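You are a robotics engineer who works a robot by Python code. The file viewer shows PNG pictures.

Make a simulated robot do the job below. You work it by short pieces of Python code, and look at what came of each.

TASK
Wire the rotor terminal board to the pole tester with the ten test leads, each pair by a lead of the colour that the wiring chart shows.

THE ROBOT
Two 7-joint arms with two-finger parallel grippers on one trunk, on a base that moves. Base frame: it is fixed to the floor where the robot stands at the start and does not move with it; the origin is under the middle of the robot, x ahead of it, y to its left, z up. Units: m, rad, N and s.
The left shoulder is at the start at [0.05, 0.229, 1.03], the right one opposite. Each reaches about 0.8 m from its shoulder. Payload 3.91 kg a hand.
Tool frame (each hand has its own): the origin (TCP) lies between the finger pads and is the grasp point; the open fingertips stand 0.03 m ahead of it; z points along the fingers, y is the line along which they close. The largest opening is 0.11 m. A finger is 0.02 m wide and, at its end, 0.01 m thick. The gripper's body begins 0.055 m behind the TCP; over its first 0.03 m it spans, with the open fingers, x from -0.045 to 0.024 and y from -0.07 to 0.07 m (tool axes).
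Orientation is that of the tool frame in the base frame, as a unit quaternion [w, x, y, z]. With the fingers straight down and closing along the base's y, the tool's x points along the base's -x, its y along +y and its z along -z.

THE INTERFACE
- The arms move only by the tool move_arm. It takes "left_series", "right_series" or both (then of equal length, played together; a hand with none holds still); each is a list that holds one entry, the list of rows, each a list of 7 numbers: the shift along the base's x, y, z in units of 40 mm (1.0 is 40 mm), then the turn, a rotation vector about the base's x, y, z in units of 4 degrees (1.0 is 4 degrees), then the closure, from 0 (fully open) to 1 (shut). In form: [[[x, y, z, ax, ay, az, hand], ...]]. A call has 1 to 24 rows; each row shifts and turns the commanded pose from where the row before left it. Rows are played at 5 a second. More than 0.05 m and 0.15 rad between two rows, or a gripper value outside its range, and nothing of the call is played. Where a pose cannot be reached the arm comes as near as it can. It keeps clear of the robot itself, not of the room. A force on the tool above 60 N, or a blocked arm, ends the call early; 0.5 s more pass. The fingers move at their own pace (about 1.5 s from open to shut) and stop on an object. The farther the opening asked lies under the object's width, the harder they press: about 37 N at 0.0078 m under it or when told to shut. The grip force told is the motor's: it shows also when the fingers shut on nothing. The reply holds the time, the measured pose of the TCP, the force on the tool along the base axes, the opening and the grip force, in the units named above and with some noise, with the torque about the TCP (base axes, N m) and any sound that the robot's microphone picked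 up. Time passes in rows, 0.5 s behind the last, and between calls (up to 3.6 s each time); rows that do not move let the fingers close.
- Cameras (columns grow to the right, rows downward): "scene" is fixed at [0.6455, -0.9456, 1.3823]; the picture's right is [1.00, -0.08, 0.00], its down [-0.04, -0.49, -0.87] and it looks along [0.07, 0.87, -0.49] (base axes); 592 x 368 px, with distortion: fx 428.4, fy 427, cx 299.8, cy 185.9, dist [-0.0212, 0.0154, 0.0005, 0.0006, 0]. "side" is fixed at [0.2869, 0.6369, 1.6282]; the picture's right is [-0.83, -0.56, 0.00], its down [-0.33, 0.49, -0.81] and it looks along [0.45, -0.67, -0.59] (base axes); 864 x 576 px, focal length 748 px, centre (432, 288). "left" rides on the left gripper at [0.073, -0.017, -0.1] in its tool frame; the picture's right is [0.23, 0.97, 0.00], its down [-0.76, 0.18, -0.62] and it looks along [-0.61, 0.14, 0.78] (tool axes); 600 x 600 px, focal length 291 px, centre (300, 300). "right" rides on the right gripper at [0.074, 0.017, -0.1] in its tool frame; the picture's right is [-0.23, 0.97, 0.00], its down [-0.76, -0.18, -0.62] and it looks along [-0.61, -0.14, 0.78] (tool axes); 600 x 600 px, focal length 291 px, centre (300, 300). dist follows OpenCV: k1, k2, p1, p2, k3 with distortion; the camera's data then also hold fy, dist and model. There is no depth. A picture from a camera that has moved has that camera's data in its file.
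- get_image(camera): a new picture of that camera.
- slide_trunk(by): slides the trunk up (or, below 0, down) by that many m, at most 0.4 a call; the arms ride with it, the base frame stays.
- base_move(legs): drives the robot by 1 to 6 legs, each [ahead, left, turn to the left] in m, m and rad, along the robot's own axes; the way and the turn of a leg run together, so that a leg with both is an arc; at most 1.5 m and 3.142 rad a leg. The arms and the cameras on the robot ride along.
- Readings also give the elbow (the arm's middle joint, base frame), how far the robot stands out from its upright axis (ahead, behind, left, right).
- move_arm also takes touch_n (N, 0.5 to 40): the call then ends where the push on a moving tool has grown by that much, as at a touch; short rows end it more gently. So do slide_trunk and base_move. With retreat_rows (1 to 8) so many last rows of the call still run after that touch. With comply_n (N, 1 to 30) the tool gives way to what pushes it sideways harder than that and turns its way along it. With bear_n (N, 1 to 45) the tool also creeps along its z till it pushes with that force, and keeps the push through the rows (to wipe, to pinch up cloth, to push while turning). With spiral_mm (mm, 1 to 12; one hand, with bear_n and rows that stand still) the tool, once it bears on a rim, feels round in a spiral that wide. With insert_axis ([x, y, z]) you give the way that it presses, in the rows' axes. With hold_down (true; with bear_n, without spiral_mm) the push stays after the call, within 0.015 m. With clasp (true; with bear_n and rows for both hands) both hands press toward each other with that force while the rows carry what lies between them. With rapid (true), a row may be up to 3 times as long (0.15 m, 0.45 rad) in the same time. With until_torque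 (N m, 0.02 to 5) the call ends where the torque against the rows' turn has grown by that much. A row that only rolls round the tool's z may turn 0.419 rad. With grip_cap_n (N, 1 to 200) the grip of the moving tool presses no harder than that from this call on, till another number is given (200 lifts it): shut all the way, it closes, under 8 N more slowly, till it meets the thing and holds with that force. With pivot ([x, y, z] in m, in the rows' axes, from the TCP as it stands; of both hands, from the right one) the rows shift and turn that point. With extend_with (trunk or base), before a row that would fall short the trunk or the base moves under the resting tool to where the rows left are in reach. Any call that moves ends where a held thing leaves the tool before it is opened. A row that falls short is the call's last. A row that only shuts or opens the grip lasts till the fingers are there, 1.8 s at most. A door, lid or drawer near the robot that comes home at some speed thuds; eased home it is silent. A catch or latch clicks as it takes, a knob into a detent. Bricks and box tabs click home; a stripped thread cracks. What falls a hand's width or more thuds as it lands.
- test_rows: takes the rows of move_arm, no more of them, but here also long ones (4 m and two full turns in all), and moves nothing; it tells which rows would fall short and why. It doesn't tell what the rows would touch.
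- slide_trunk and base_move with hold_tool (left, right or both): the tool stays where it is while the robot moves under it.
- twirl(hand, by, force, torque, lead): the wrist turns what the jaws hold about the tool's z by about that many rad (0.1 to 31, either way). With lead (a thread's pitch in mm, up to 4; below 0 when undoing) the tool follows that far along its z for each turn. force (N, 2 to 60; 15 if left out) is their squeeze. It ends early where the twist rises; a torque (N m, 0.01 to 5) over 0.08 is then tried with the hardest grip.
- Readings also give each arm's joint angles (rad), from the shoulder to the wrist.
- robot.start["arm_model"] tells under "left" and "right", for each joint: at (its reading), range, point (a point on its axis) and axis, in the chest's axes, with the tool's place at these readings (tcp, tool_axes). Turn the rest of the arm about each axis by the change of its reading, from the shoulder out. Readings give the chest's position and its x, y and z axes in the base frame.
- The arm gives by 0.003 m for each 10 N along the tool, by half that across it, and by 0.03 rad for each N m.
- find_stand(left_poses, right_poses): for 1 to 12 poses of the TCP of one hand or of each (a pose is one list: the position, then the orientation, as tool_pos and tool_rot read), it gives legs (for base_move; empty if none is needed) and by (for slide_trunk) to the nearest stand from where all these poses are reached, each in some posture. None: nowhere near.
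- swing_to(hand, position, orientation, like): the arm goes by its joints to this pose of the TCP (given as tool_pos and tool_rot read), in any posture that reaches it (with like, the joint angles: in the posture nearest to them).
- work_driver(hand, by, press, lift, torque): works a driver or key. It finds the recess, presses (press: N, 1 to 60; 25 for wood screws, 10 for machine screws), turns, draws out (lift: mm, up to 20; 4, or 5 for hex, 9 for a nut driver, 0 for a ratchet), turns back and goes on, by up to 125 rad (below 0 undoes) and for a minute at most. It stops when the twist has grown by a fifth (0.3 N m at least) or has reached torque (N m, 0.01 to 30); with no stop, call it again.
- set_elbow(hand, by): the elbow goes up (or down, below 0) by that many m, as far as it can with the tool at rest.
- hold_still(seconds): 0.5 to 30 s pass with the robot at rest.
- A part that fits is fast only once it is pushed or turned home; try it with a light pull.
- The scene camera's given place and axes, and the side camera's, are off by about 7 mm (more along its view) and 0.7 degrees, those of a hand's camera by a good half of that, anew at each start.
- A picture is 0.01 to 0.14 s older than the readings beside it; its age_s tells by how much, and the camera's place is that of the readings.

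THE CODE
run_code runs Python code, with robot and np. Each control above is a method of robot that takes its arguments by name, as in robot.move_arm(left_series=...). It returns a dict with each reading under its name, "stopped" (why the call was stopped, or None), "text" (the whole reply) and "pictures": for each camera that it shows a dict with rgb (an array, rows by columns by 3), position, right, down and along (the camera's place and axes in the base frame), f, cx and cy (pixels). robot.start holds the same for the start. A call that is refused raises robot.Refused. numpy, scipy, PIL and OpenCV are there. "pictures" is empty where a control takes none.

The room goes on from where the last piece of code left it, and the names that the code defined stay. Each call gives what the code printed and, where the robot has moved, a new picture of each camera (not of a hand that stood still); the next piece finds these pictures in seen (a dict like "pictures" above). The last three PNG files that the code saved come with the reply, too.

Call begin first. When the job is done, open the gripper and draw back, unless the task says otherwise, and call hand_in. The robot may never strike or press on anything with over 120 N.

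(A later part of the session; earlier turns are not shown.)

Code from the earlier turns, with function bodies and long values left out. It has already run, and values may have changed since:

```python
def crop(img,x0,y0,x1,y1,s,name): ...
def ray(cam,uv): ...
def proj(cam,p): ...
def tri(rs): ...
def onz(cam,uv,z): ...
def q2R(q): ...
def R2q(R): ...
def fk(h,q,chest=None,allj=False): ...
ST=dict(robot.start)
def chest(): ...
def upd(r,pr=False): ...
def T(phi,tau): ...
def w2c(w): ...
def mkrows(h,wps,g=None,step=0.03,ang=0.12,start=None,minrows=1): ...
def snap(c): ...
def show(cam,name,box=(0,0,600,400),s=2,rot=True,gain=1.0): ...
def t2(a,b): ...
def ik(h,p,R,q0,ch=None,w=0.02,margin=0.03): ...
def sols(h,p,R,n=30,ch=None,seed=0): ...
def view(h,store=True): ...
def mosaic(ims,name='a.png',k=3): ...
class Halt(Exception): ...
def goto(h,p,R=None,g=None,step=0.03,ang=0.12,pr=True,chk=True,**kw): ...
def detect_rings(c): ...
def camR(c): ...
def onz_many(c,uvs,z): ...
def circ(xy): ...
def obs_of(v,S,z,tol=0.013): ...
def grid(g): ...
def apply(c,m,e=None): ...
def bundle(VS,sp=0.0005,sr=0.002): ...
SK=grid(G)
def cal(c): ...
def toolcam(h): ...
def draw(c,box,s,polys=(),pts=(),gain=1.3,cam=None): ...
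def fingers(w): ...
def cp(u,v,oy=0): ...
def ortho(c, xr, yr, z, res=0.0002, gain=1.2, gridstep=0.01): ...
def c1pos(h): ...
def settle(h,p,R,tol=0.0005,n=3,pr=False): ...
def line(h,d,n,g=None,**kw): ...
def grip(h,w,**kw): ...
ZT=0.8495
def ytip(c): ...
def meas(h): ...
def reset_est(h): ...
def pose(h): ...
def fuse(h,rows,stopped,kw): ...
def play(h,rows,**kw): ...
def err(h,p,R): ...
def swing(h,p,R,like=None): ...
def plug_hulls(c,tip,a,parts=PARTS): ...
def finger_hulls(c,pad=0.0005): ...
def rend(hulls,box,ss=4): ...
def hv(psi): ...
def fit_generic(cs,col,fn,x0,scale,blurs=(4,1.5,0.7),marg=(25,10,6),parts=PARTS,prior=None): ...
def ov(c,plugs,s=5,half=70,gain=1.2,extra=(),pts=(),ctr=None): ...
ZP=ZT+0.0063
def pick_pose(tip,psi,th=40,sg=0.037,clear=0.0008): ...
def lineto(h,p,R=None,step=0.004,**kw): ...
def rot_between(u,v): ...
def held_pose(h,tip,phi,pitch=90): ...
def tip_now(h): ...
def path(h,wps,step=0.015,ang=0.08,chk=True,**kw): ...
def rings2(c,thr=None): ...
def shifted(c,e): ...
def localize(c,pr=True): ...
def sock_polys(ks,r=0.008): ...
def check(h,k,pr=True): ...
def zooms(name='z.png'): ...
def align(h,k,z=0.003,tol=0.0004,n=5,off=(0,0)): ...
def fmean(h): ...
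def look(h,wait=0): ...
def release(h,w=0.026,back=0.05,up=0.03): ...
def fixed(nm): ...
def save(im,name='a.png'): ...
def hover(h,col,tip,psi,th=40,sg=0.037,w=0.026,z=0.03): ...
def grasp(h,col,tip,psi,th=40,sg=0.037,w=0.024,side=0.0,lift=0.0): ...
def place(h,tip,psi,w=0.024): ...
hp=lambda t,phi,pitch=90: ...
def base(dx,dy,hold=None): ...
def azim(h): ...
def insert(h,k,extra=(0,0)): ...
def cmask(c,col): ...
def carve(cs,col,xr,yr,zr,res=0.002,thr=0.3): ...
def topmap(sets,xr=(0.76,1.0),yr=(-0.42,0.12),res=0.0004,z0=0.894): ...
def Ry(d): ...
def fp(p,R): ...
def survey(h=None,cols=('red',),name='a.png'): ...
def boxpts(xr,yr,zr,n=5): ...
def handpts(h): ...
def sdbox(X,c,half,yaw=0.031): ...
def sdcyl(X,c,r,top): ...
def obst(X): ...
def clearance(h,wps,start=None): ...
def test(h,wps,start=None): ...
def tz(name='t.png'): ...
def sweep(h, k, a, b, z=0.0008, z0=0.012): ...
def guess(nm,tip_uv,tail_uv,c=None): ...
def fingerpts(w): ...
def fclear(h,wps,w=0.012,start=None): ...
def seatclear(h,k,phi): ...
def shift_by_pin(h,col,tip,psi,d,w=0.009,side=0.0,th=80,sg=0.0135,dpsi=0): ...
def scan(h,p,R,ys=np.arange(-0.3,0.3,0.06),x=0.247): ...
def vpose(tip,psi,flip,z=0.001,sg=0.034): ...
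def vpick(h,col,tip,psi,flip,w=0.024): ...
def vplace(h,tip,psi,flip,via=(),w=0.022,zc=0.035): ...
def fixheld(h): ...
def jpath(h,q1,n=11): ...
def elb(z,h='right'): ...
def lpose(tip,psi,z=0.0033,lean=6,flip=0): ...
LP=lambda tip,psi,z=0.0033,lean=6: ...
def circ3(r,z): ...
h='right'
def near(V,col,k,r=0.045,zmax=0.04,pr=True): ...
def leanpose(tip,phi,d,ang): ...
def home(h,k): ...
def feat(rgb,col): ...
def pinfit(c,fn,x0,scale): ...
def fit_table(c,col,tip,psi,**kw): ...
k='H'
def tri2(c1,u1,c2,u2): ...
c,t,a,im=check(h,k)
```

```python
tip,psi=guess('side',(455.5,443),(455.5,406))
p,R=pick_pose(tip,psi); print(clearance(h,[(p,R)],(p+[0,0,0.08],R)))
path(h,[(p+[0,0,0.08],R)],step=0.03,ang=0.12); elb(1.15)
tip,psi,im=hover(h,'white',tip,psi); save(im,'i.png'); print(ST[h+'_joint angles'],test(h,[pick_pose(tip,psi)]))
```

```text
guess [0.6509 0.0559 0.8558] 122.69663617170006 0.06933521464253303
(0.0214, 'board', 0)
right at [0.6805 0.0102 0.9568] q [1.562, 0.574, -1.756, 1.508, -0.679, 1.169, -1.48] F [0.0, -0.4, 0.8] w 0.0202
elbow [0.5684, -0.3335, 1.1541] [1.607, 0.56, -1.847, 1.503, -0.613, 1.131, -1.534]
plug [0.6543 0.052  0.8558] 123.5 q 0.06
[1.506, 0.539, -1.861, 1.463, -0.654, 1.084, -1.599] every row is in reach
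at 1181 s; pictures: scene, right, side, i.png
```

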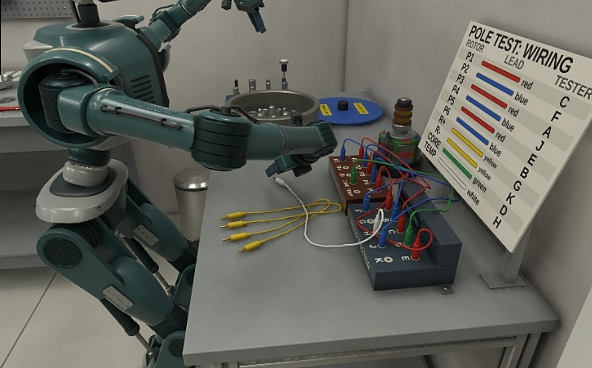

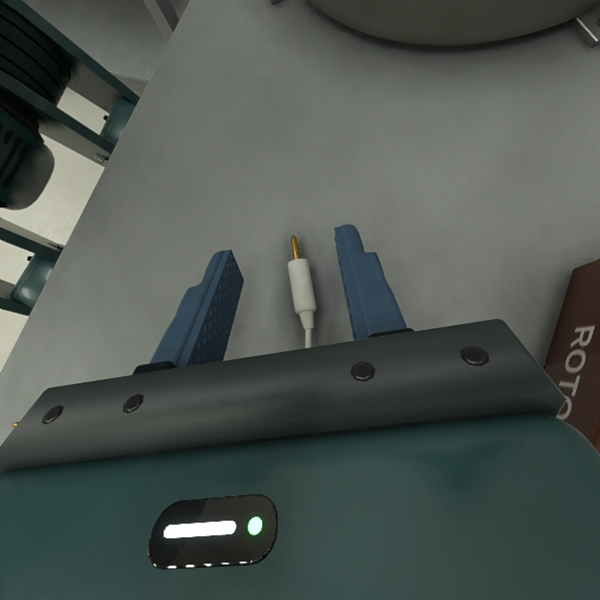

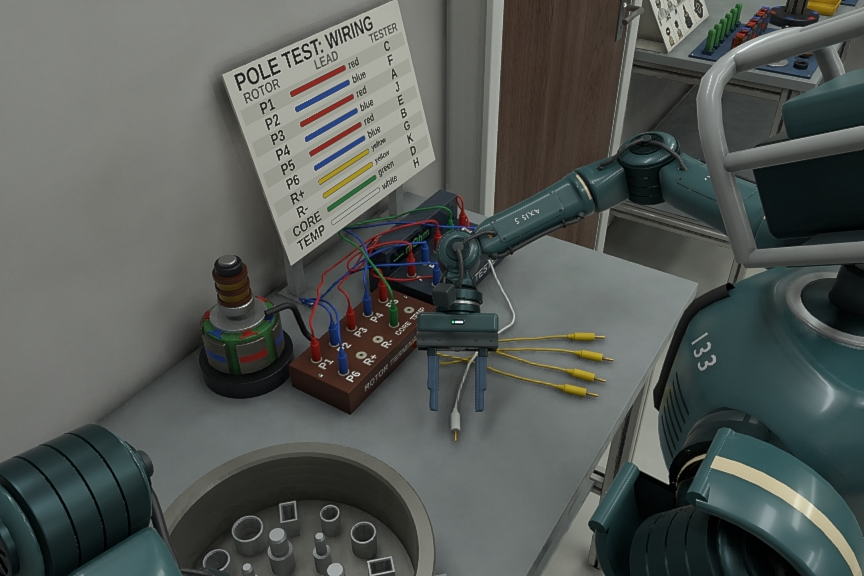

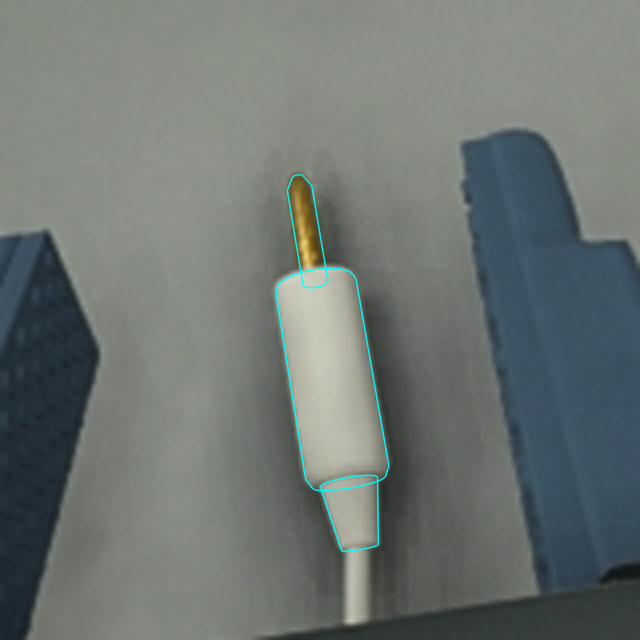

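```python
im=grasp(h,'white',tip,psi,lift=0.05); fixheld(h); save(im,'i.png')
k='TEMP'
for ph in (-10,0,10): print(ph,seatclear(h,k,ph))
W1=[hp([0.70,0.0,0.99],-56,30),hp([0.78,-0.12,1.13],-30,75),hp([0.90,-0.22,1.235],-10,90)]
W2=[hp([0.93,-0.16,1.18],-5,90),hp([0.92,-0.12,1.09],-5,90),hp(SK[k]+[0.0,0,0.10],-5)]
print(test(h,W1+W2))
path(h,W1,step=0.015); tz()
```

```text
held {'tip': array([0.0189, 0.0004, 0.0557]), 'a': array([ 0.6427, -0.0008,  0.7661]), 'col': 'white'} w 0.0113 q 0.025 c1 height 0.7 F [-0.2, 0.7, 0.3]
-10 ((0.0081, 'CORE', 0), (0.0546, 'plugCORE', 0))
0 ((0.0099, 'CORE', 0), (0.0595, 'plugCORE', 0))
10 ((0.0126, 'CORE', 0), (0.0534, 'plugF', 0))
every row is in reach
right at [ 0.8792 -0.2158  1.289 ] q [2.314, 0.518, -1.957, 1.093, -1.456, 1.332, -2.445] F [-0.4, -1.3, 0.4] w 0.0112
at 1196 s; pictures: scene, right, side, i.png, t.png
```

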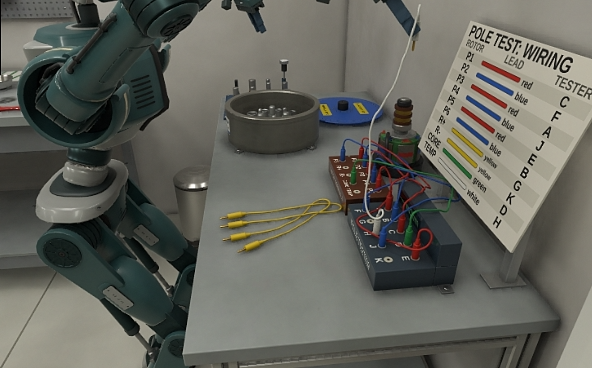

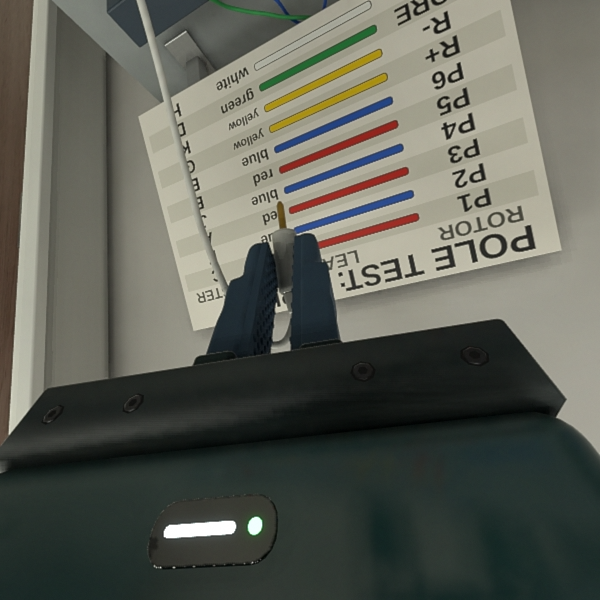

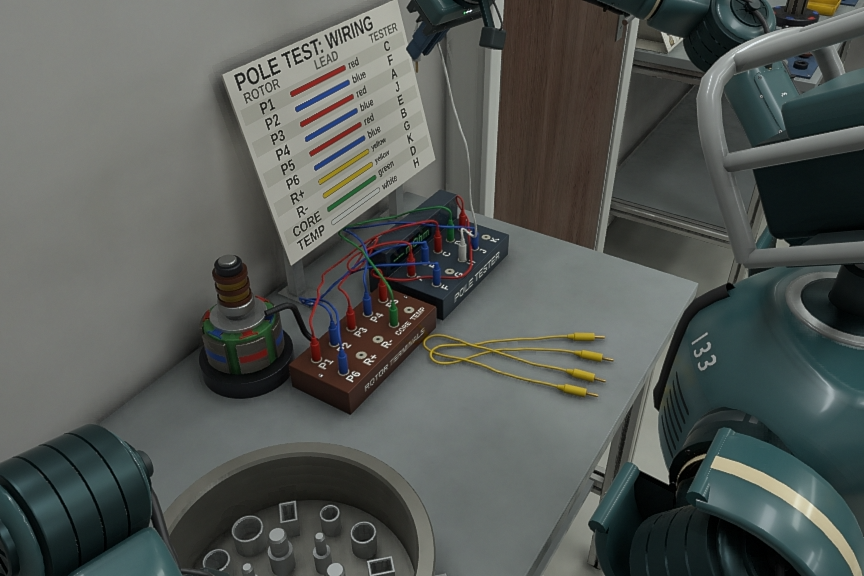

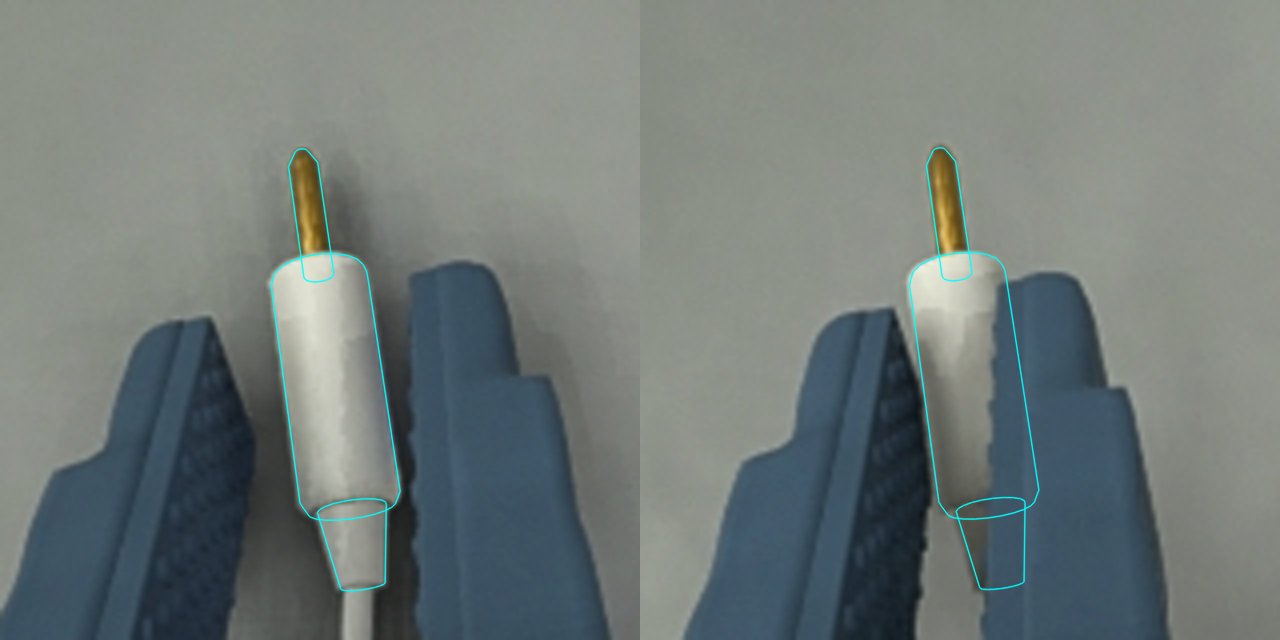

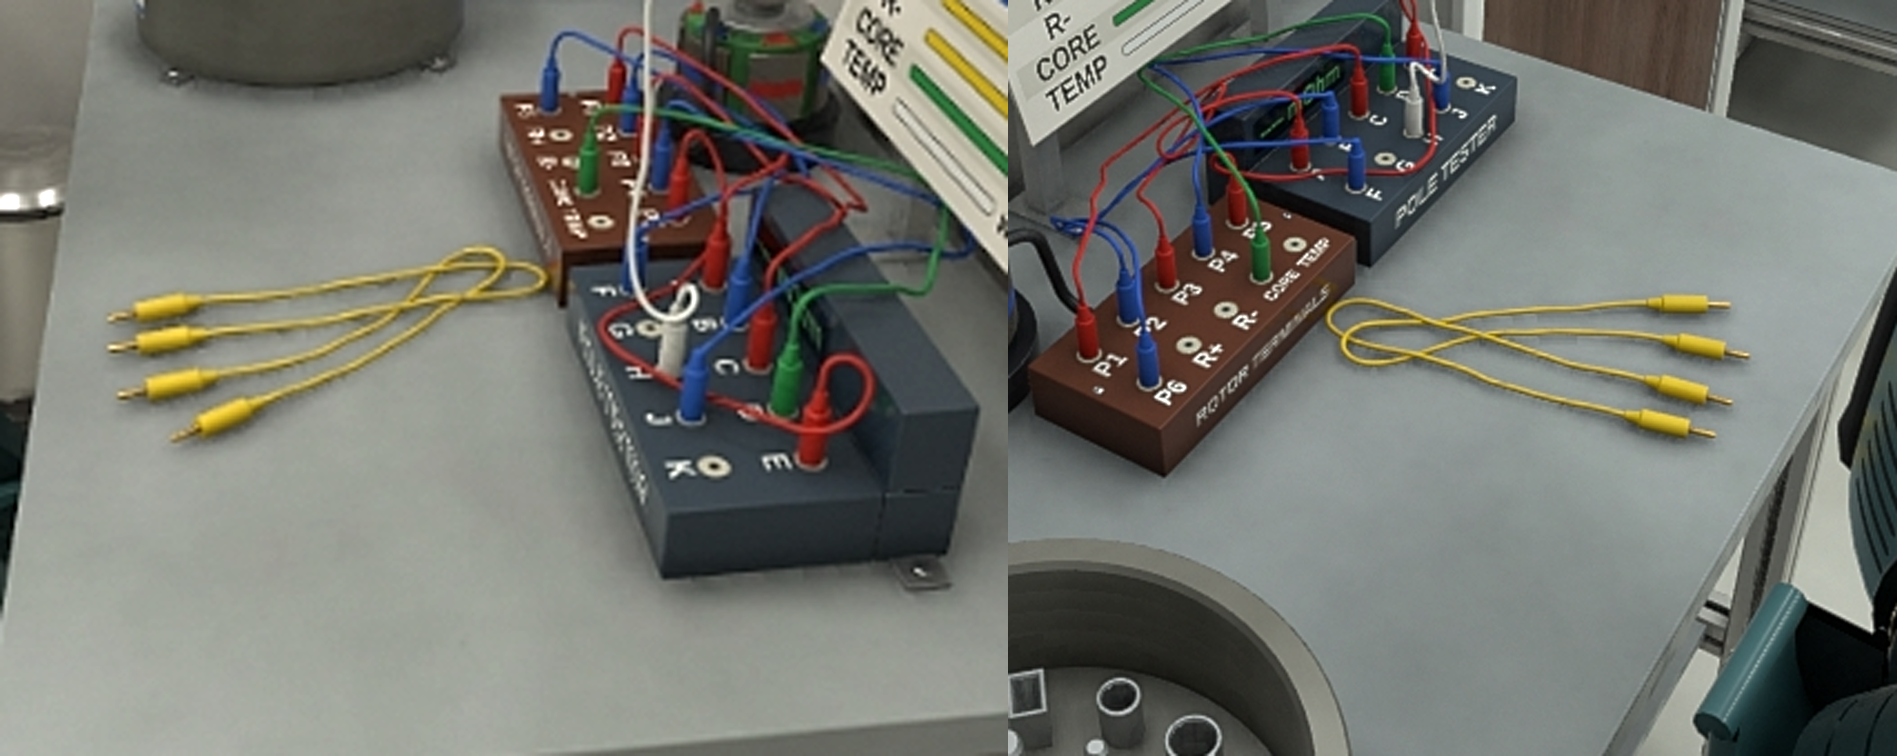

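```python
W2=[hp([0.95,-0.19,1.21],-5,90),hp([0.985,-0.14,1.13],-5,90),hp([0.975,-0.13,1.05],-5,90)]
print(test(h,W2)); path(h,W2,step=0.008); zooms()
```

```text
every row is in reach
right at [ 0.9534 -0.1287  1.104 ] q [1.986, 0.342, -2.051, 1.059, -1.59, 0.984, -2.272] F [0.2, 0.8, -0.4] w 0.0112
at 1203 s; pictures: scene, right, side, z.png
```

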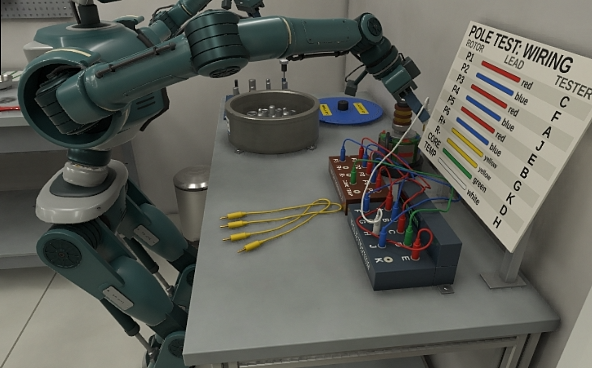

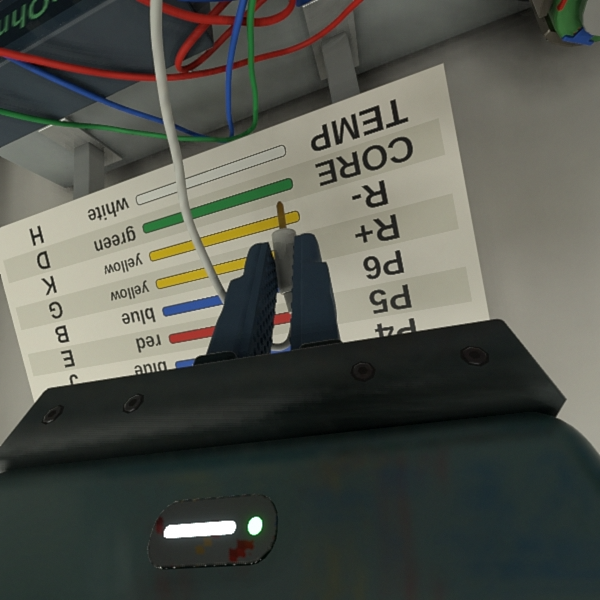

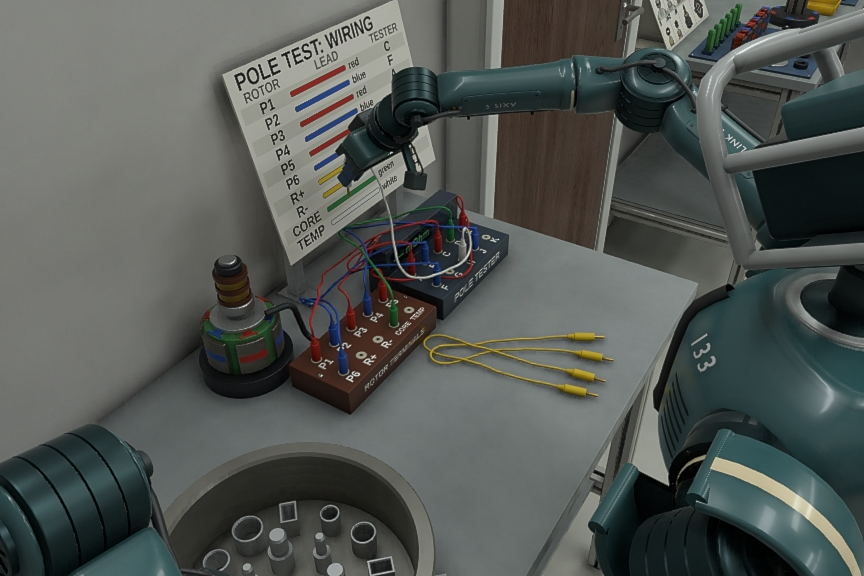

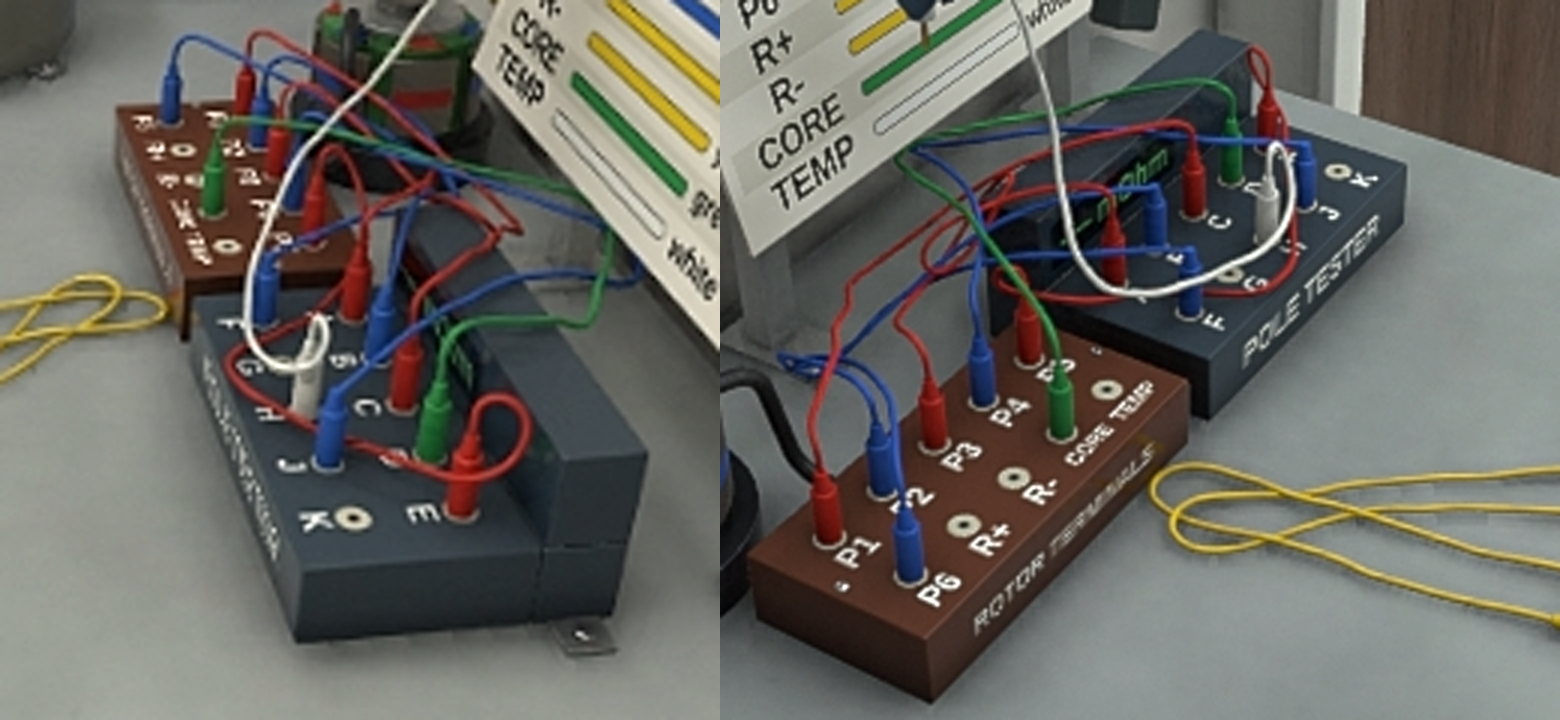

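```python
for y in (0.04,-0.06,-0.12):
    for ps in (170,185,200):
        p,R=pick_pose((0.54,-0.37),ps)
        s=[t for t in sols(h,p,R,14,ch=(np.array([0.247,y,1.146]),np.eye(3))) if t[1][5]>0 and t[1][2]<-0.8]
        print(y,ps,[(round(float(a),2),b.round(2).tolist(),round(float(e[2]),2)) for a,b,e in s[:2]])
```

```text
0.04 170 [(0.1, [1.56, 1.03, -2.06, 1.3, -1.1, 1.91, -2.76], 1.14), (0.05, [1.46, 1.05, -1.9, 1.3, -1.17, 1.96, -2.74], 1.12)]
0.04 185 [(0.05, [1.52, 0.99, -1.97, 1.4, -1.26, 1.96, -2.84], 1.13), (0.03, [1.49, 1.0, -1.93, 1.4, -1.28, 1.98, -2.83], 1.12)]
0.04 200 [(0.06, [1.58, 0.95, -2.06, 1.53, -1.36, 1.94, -2.93], 1.14), (0.03, [1.53, 0.96, -1.98, 1.53, -1.39, 1.97, -2.92], 1.13)]
-0.06 170 [(0.2, [1.53, 0.94, -1.99, 1.48, -1.01, 1.81, -2.48], 1.13), (0.15, [1.44, 0.96, -1.85, 1.48, -1.06, 1.86, -2.45], 1.12)]
-0.06 185 [(0.15, [1.55, 0.84, -2.01, 1.52, -1.1, 1.86, -2.59], 1.13), (0.03, [1.36, 0.88, -1.73, 1.52, -1.21, 1.98, -2.53], 1.1)]
-0.06 200 [(0.12, [1.56, 0.76, -2.03, 1.6, -1.2, 1.89, -2.68], 1.13), (0.03, [1.45, 0.79, -1.86, 1.6, -1.27, 1.97, -2.65], 1.11)]
-0.12 170 [(0.3, [1.57, 0.82, -2.05, 1.54, -0.91, 1.7, -2.37], 1.14), (0.11, [1.25, 0.87, -1.57, 1.54, -1.11, 1.9, -2.25], 1.08)]
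-0.12 185 [(0.24, [1.58, 0.7, -2.06, 1.54, -0.99, 1.77, -2.48], 1.14), (0.08, [1.36, 0.76, -1.73, 1.54, -1.14, 1.93, -2.39], 1.09)]
-0.12 200 [(0.19, [1.59, 0.6, -2.07, 1.59, -1.08, 1.82, -2.58], 1.14), (0.13, [1.51, 0.63, -1.96, 1.58, -1.14, 1.88, -2.55], 1.12)]
at 1203 s; pictures: none, as the robot has not moved
```

```python
path(h,[hp([0.95,-0.18,1.18],-5,90),hp([0.86,-0.22,1.22],-10,90),hp([0.76,-0.24,1.17],-10,90)],step=0.012)
base(0,-0.14,hold='right')
W=[hp([0.68,-0.32,1.06],-15,60),hp([0.59,-0.35,0.95],-15,25),hp([0.545,-0.36,ZP+0.035],-12,0)]
print(test(h,W)); path(h,W,step=0.01); tz()
```

```text
right at [ 0.7389 -0.238   1.2232] q [2.55, 0.951, -2.058, 1.89, -1.555, 1.37, -2.103] F [-0.3, 0.0, -0.3] w 0.0112
base [0.2489, -0.0987, 0.002] chest [0.2473, -0.0956, 1.1505] R [ 0.7389 -0.2363  1.2241] L [0.6241 0.453  1.1678] None
every row is in reach
right at [ 0.5971 -0.3718  0.9105] q [1.723, 0.843, -2.182, 1.548, -0.82, 1.714, -2.407] F [-0.6, 1.5, -0.1] w 0.0112
at 1222 s; pictures: scene, right, left, side, t.png
```

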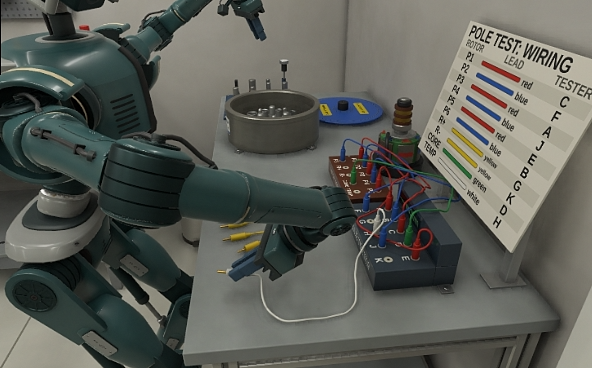

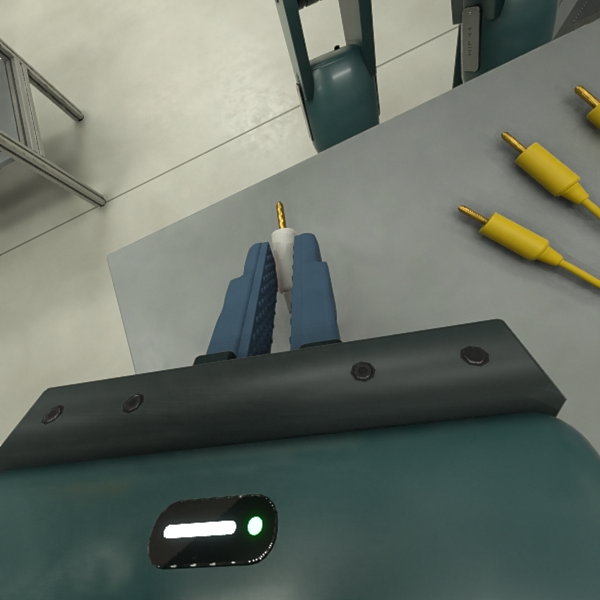

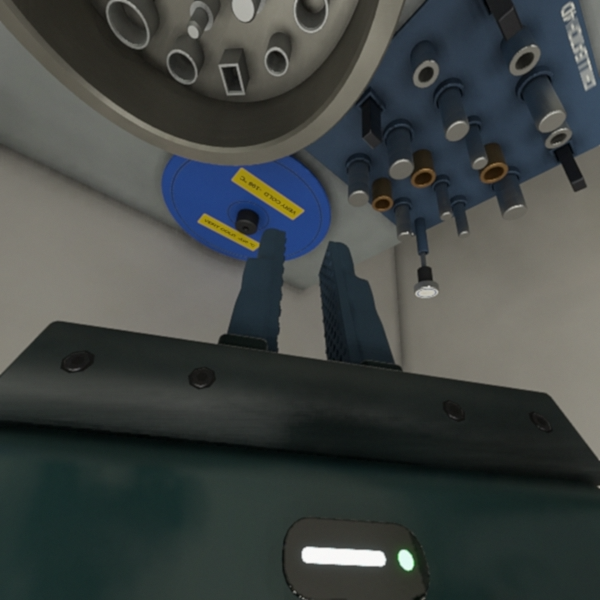

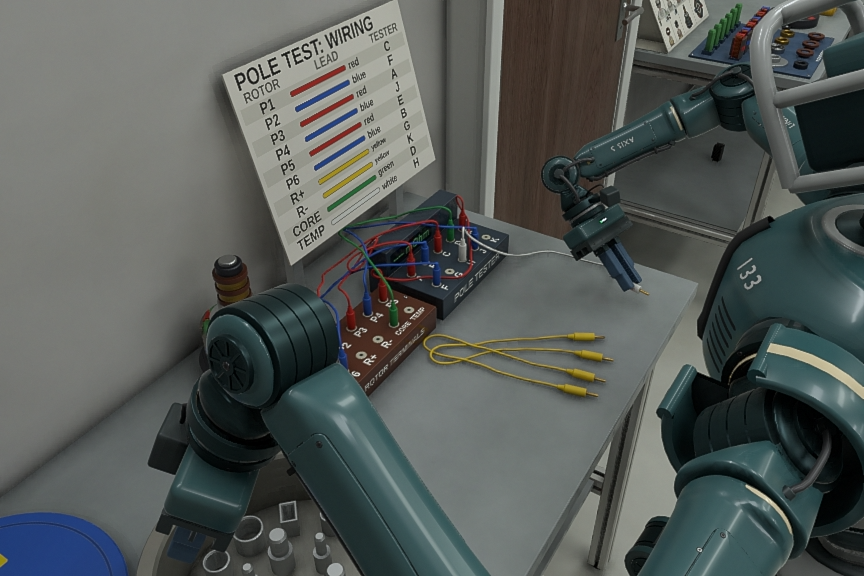

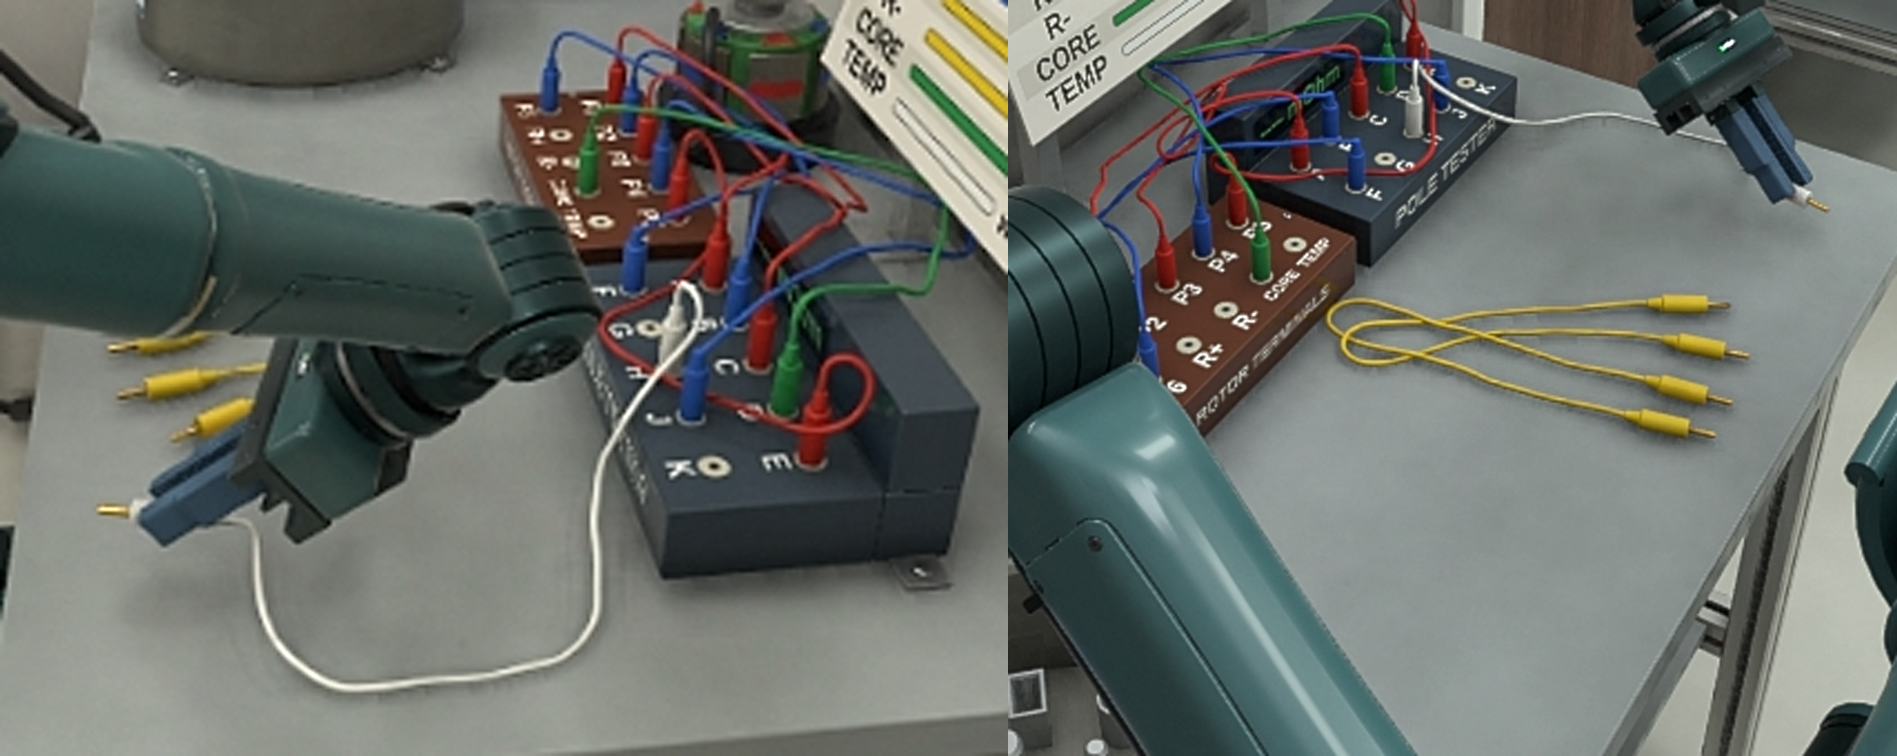

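```python
path(h,[hp([0.56,-0.315,ZP+0.02],-45,0)],step=0.006,ang=0.05)
place(h,(0.56,-0.315),135,w=0.017); upd(robot.hold_still(seconds=2))
c=look(h); print(fit_table(c,'white',(0.56,-0.315),135))
grip(h,0.05); upd(robot.hold_still(seconds=2)); c=look(h); f=fit_table(c,'white',(0.56,-0.315),135); print(f)
save(ov(c,[(f[0],hv(f[1]))],s=4,half=80),'i.png'); tz()
```

```text
right at [ 0.599  -0.3544  0.8975] q [1.637, 1.054, -2.096, 1.635, -0.703, 1.426, -2.061] F [-0.2, -0.5, 0.3] w 0.0112
right at [ 0.5983 -0.3541  0.8899] q [1.621, 1.049, -2.096, 1.635, -0.719, 1.407, -2.065] F [0.4, -0.2, -0.6] w 0.0112
(array([ 0.5579, -0.3155,  0.8558]), 135, 1.8325402736663818)
(array([ 0.5508, -0.3432,  0.8558]), np.float64(188.45560408712376), 0.06624161452054977)
at 1233 s; pictures: scene, right, side, i.png, t.png
```

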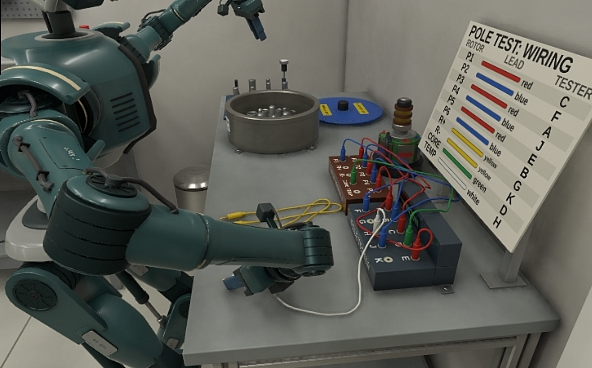

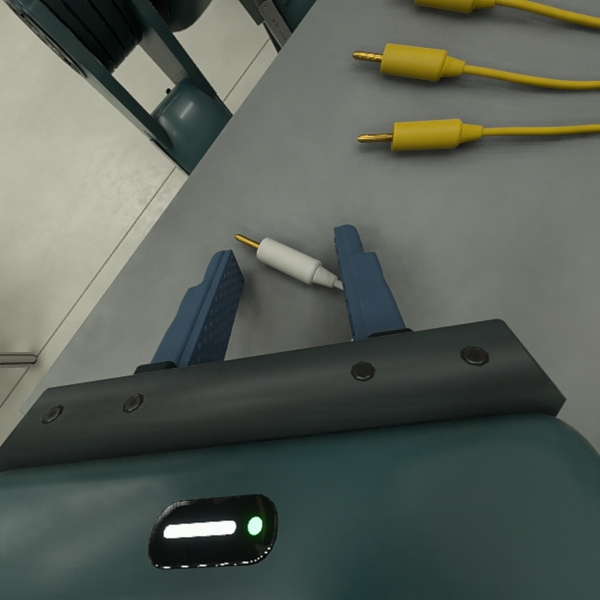

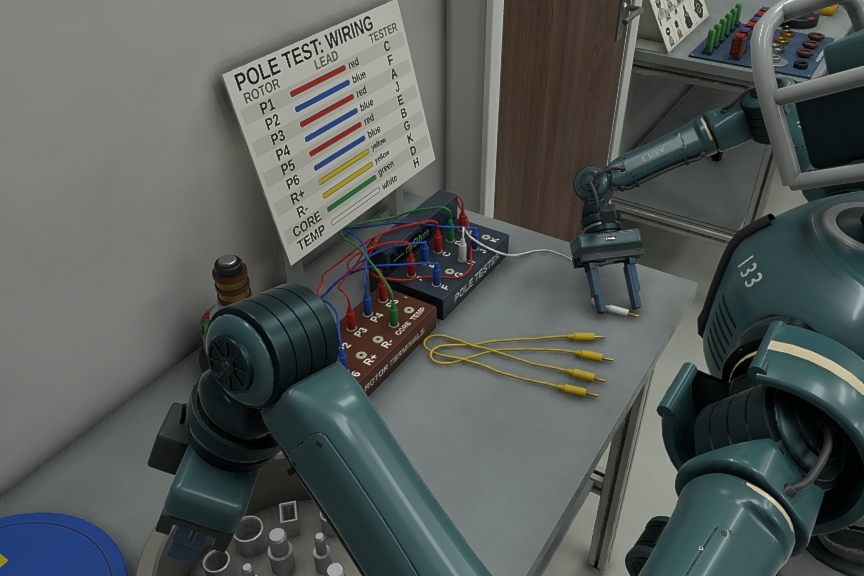

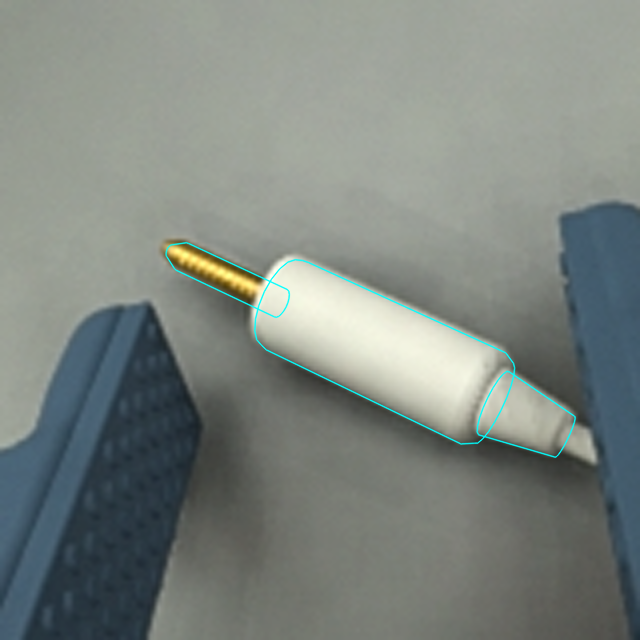

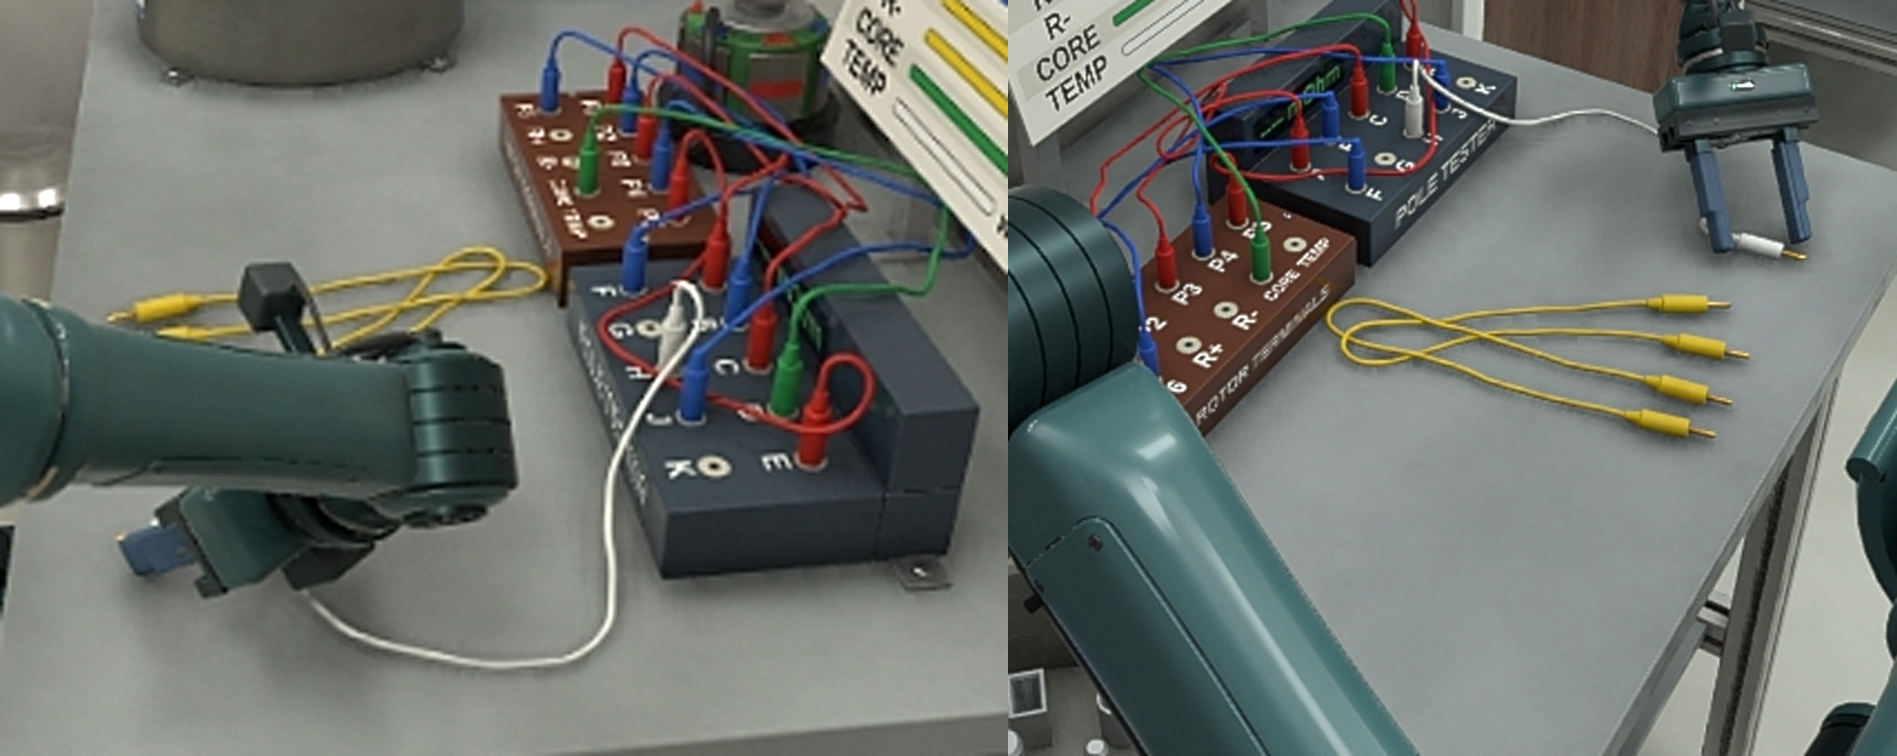

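```python
line(h,[0,0,0.07],12)
path(h,[(np.array([0.66,-0.22,1.02]),T(-30,-25)),(np.array([0.735,-0.105,0.975]),T(-10,-12))],step=0.025,ang=0.12); grip(h,0.1)
c=look(h,0.5); save(ortho(c,(0.62,0.81),(-0.20,-0.03),ZT+0.003,0.00015,1.3,0.02),'a.png'); tz()
```

```text
right at [ 0.7349 -0.1058  0.9745] q [1.817, 0.14, -1.941, 1.222, -1.019, 1.44, -2.005] F [-0.7, 0.9, -0.1] w 0.0502
at 1240 s; pictures: scene, right, side, a.png, t.png
```

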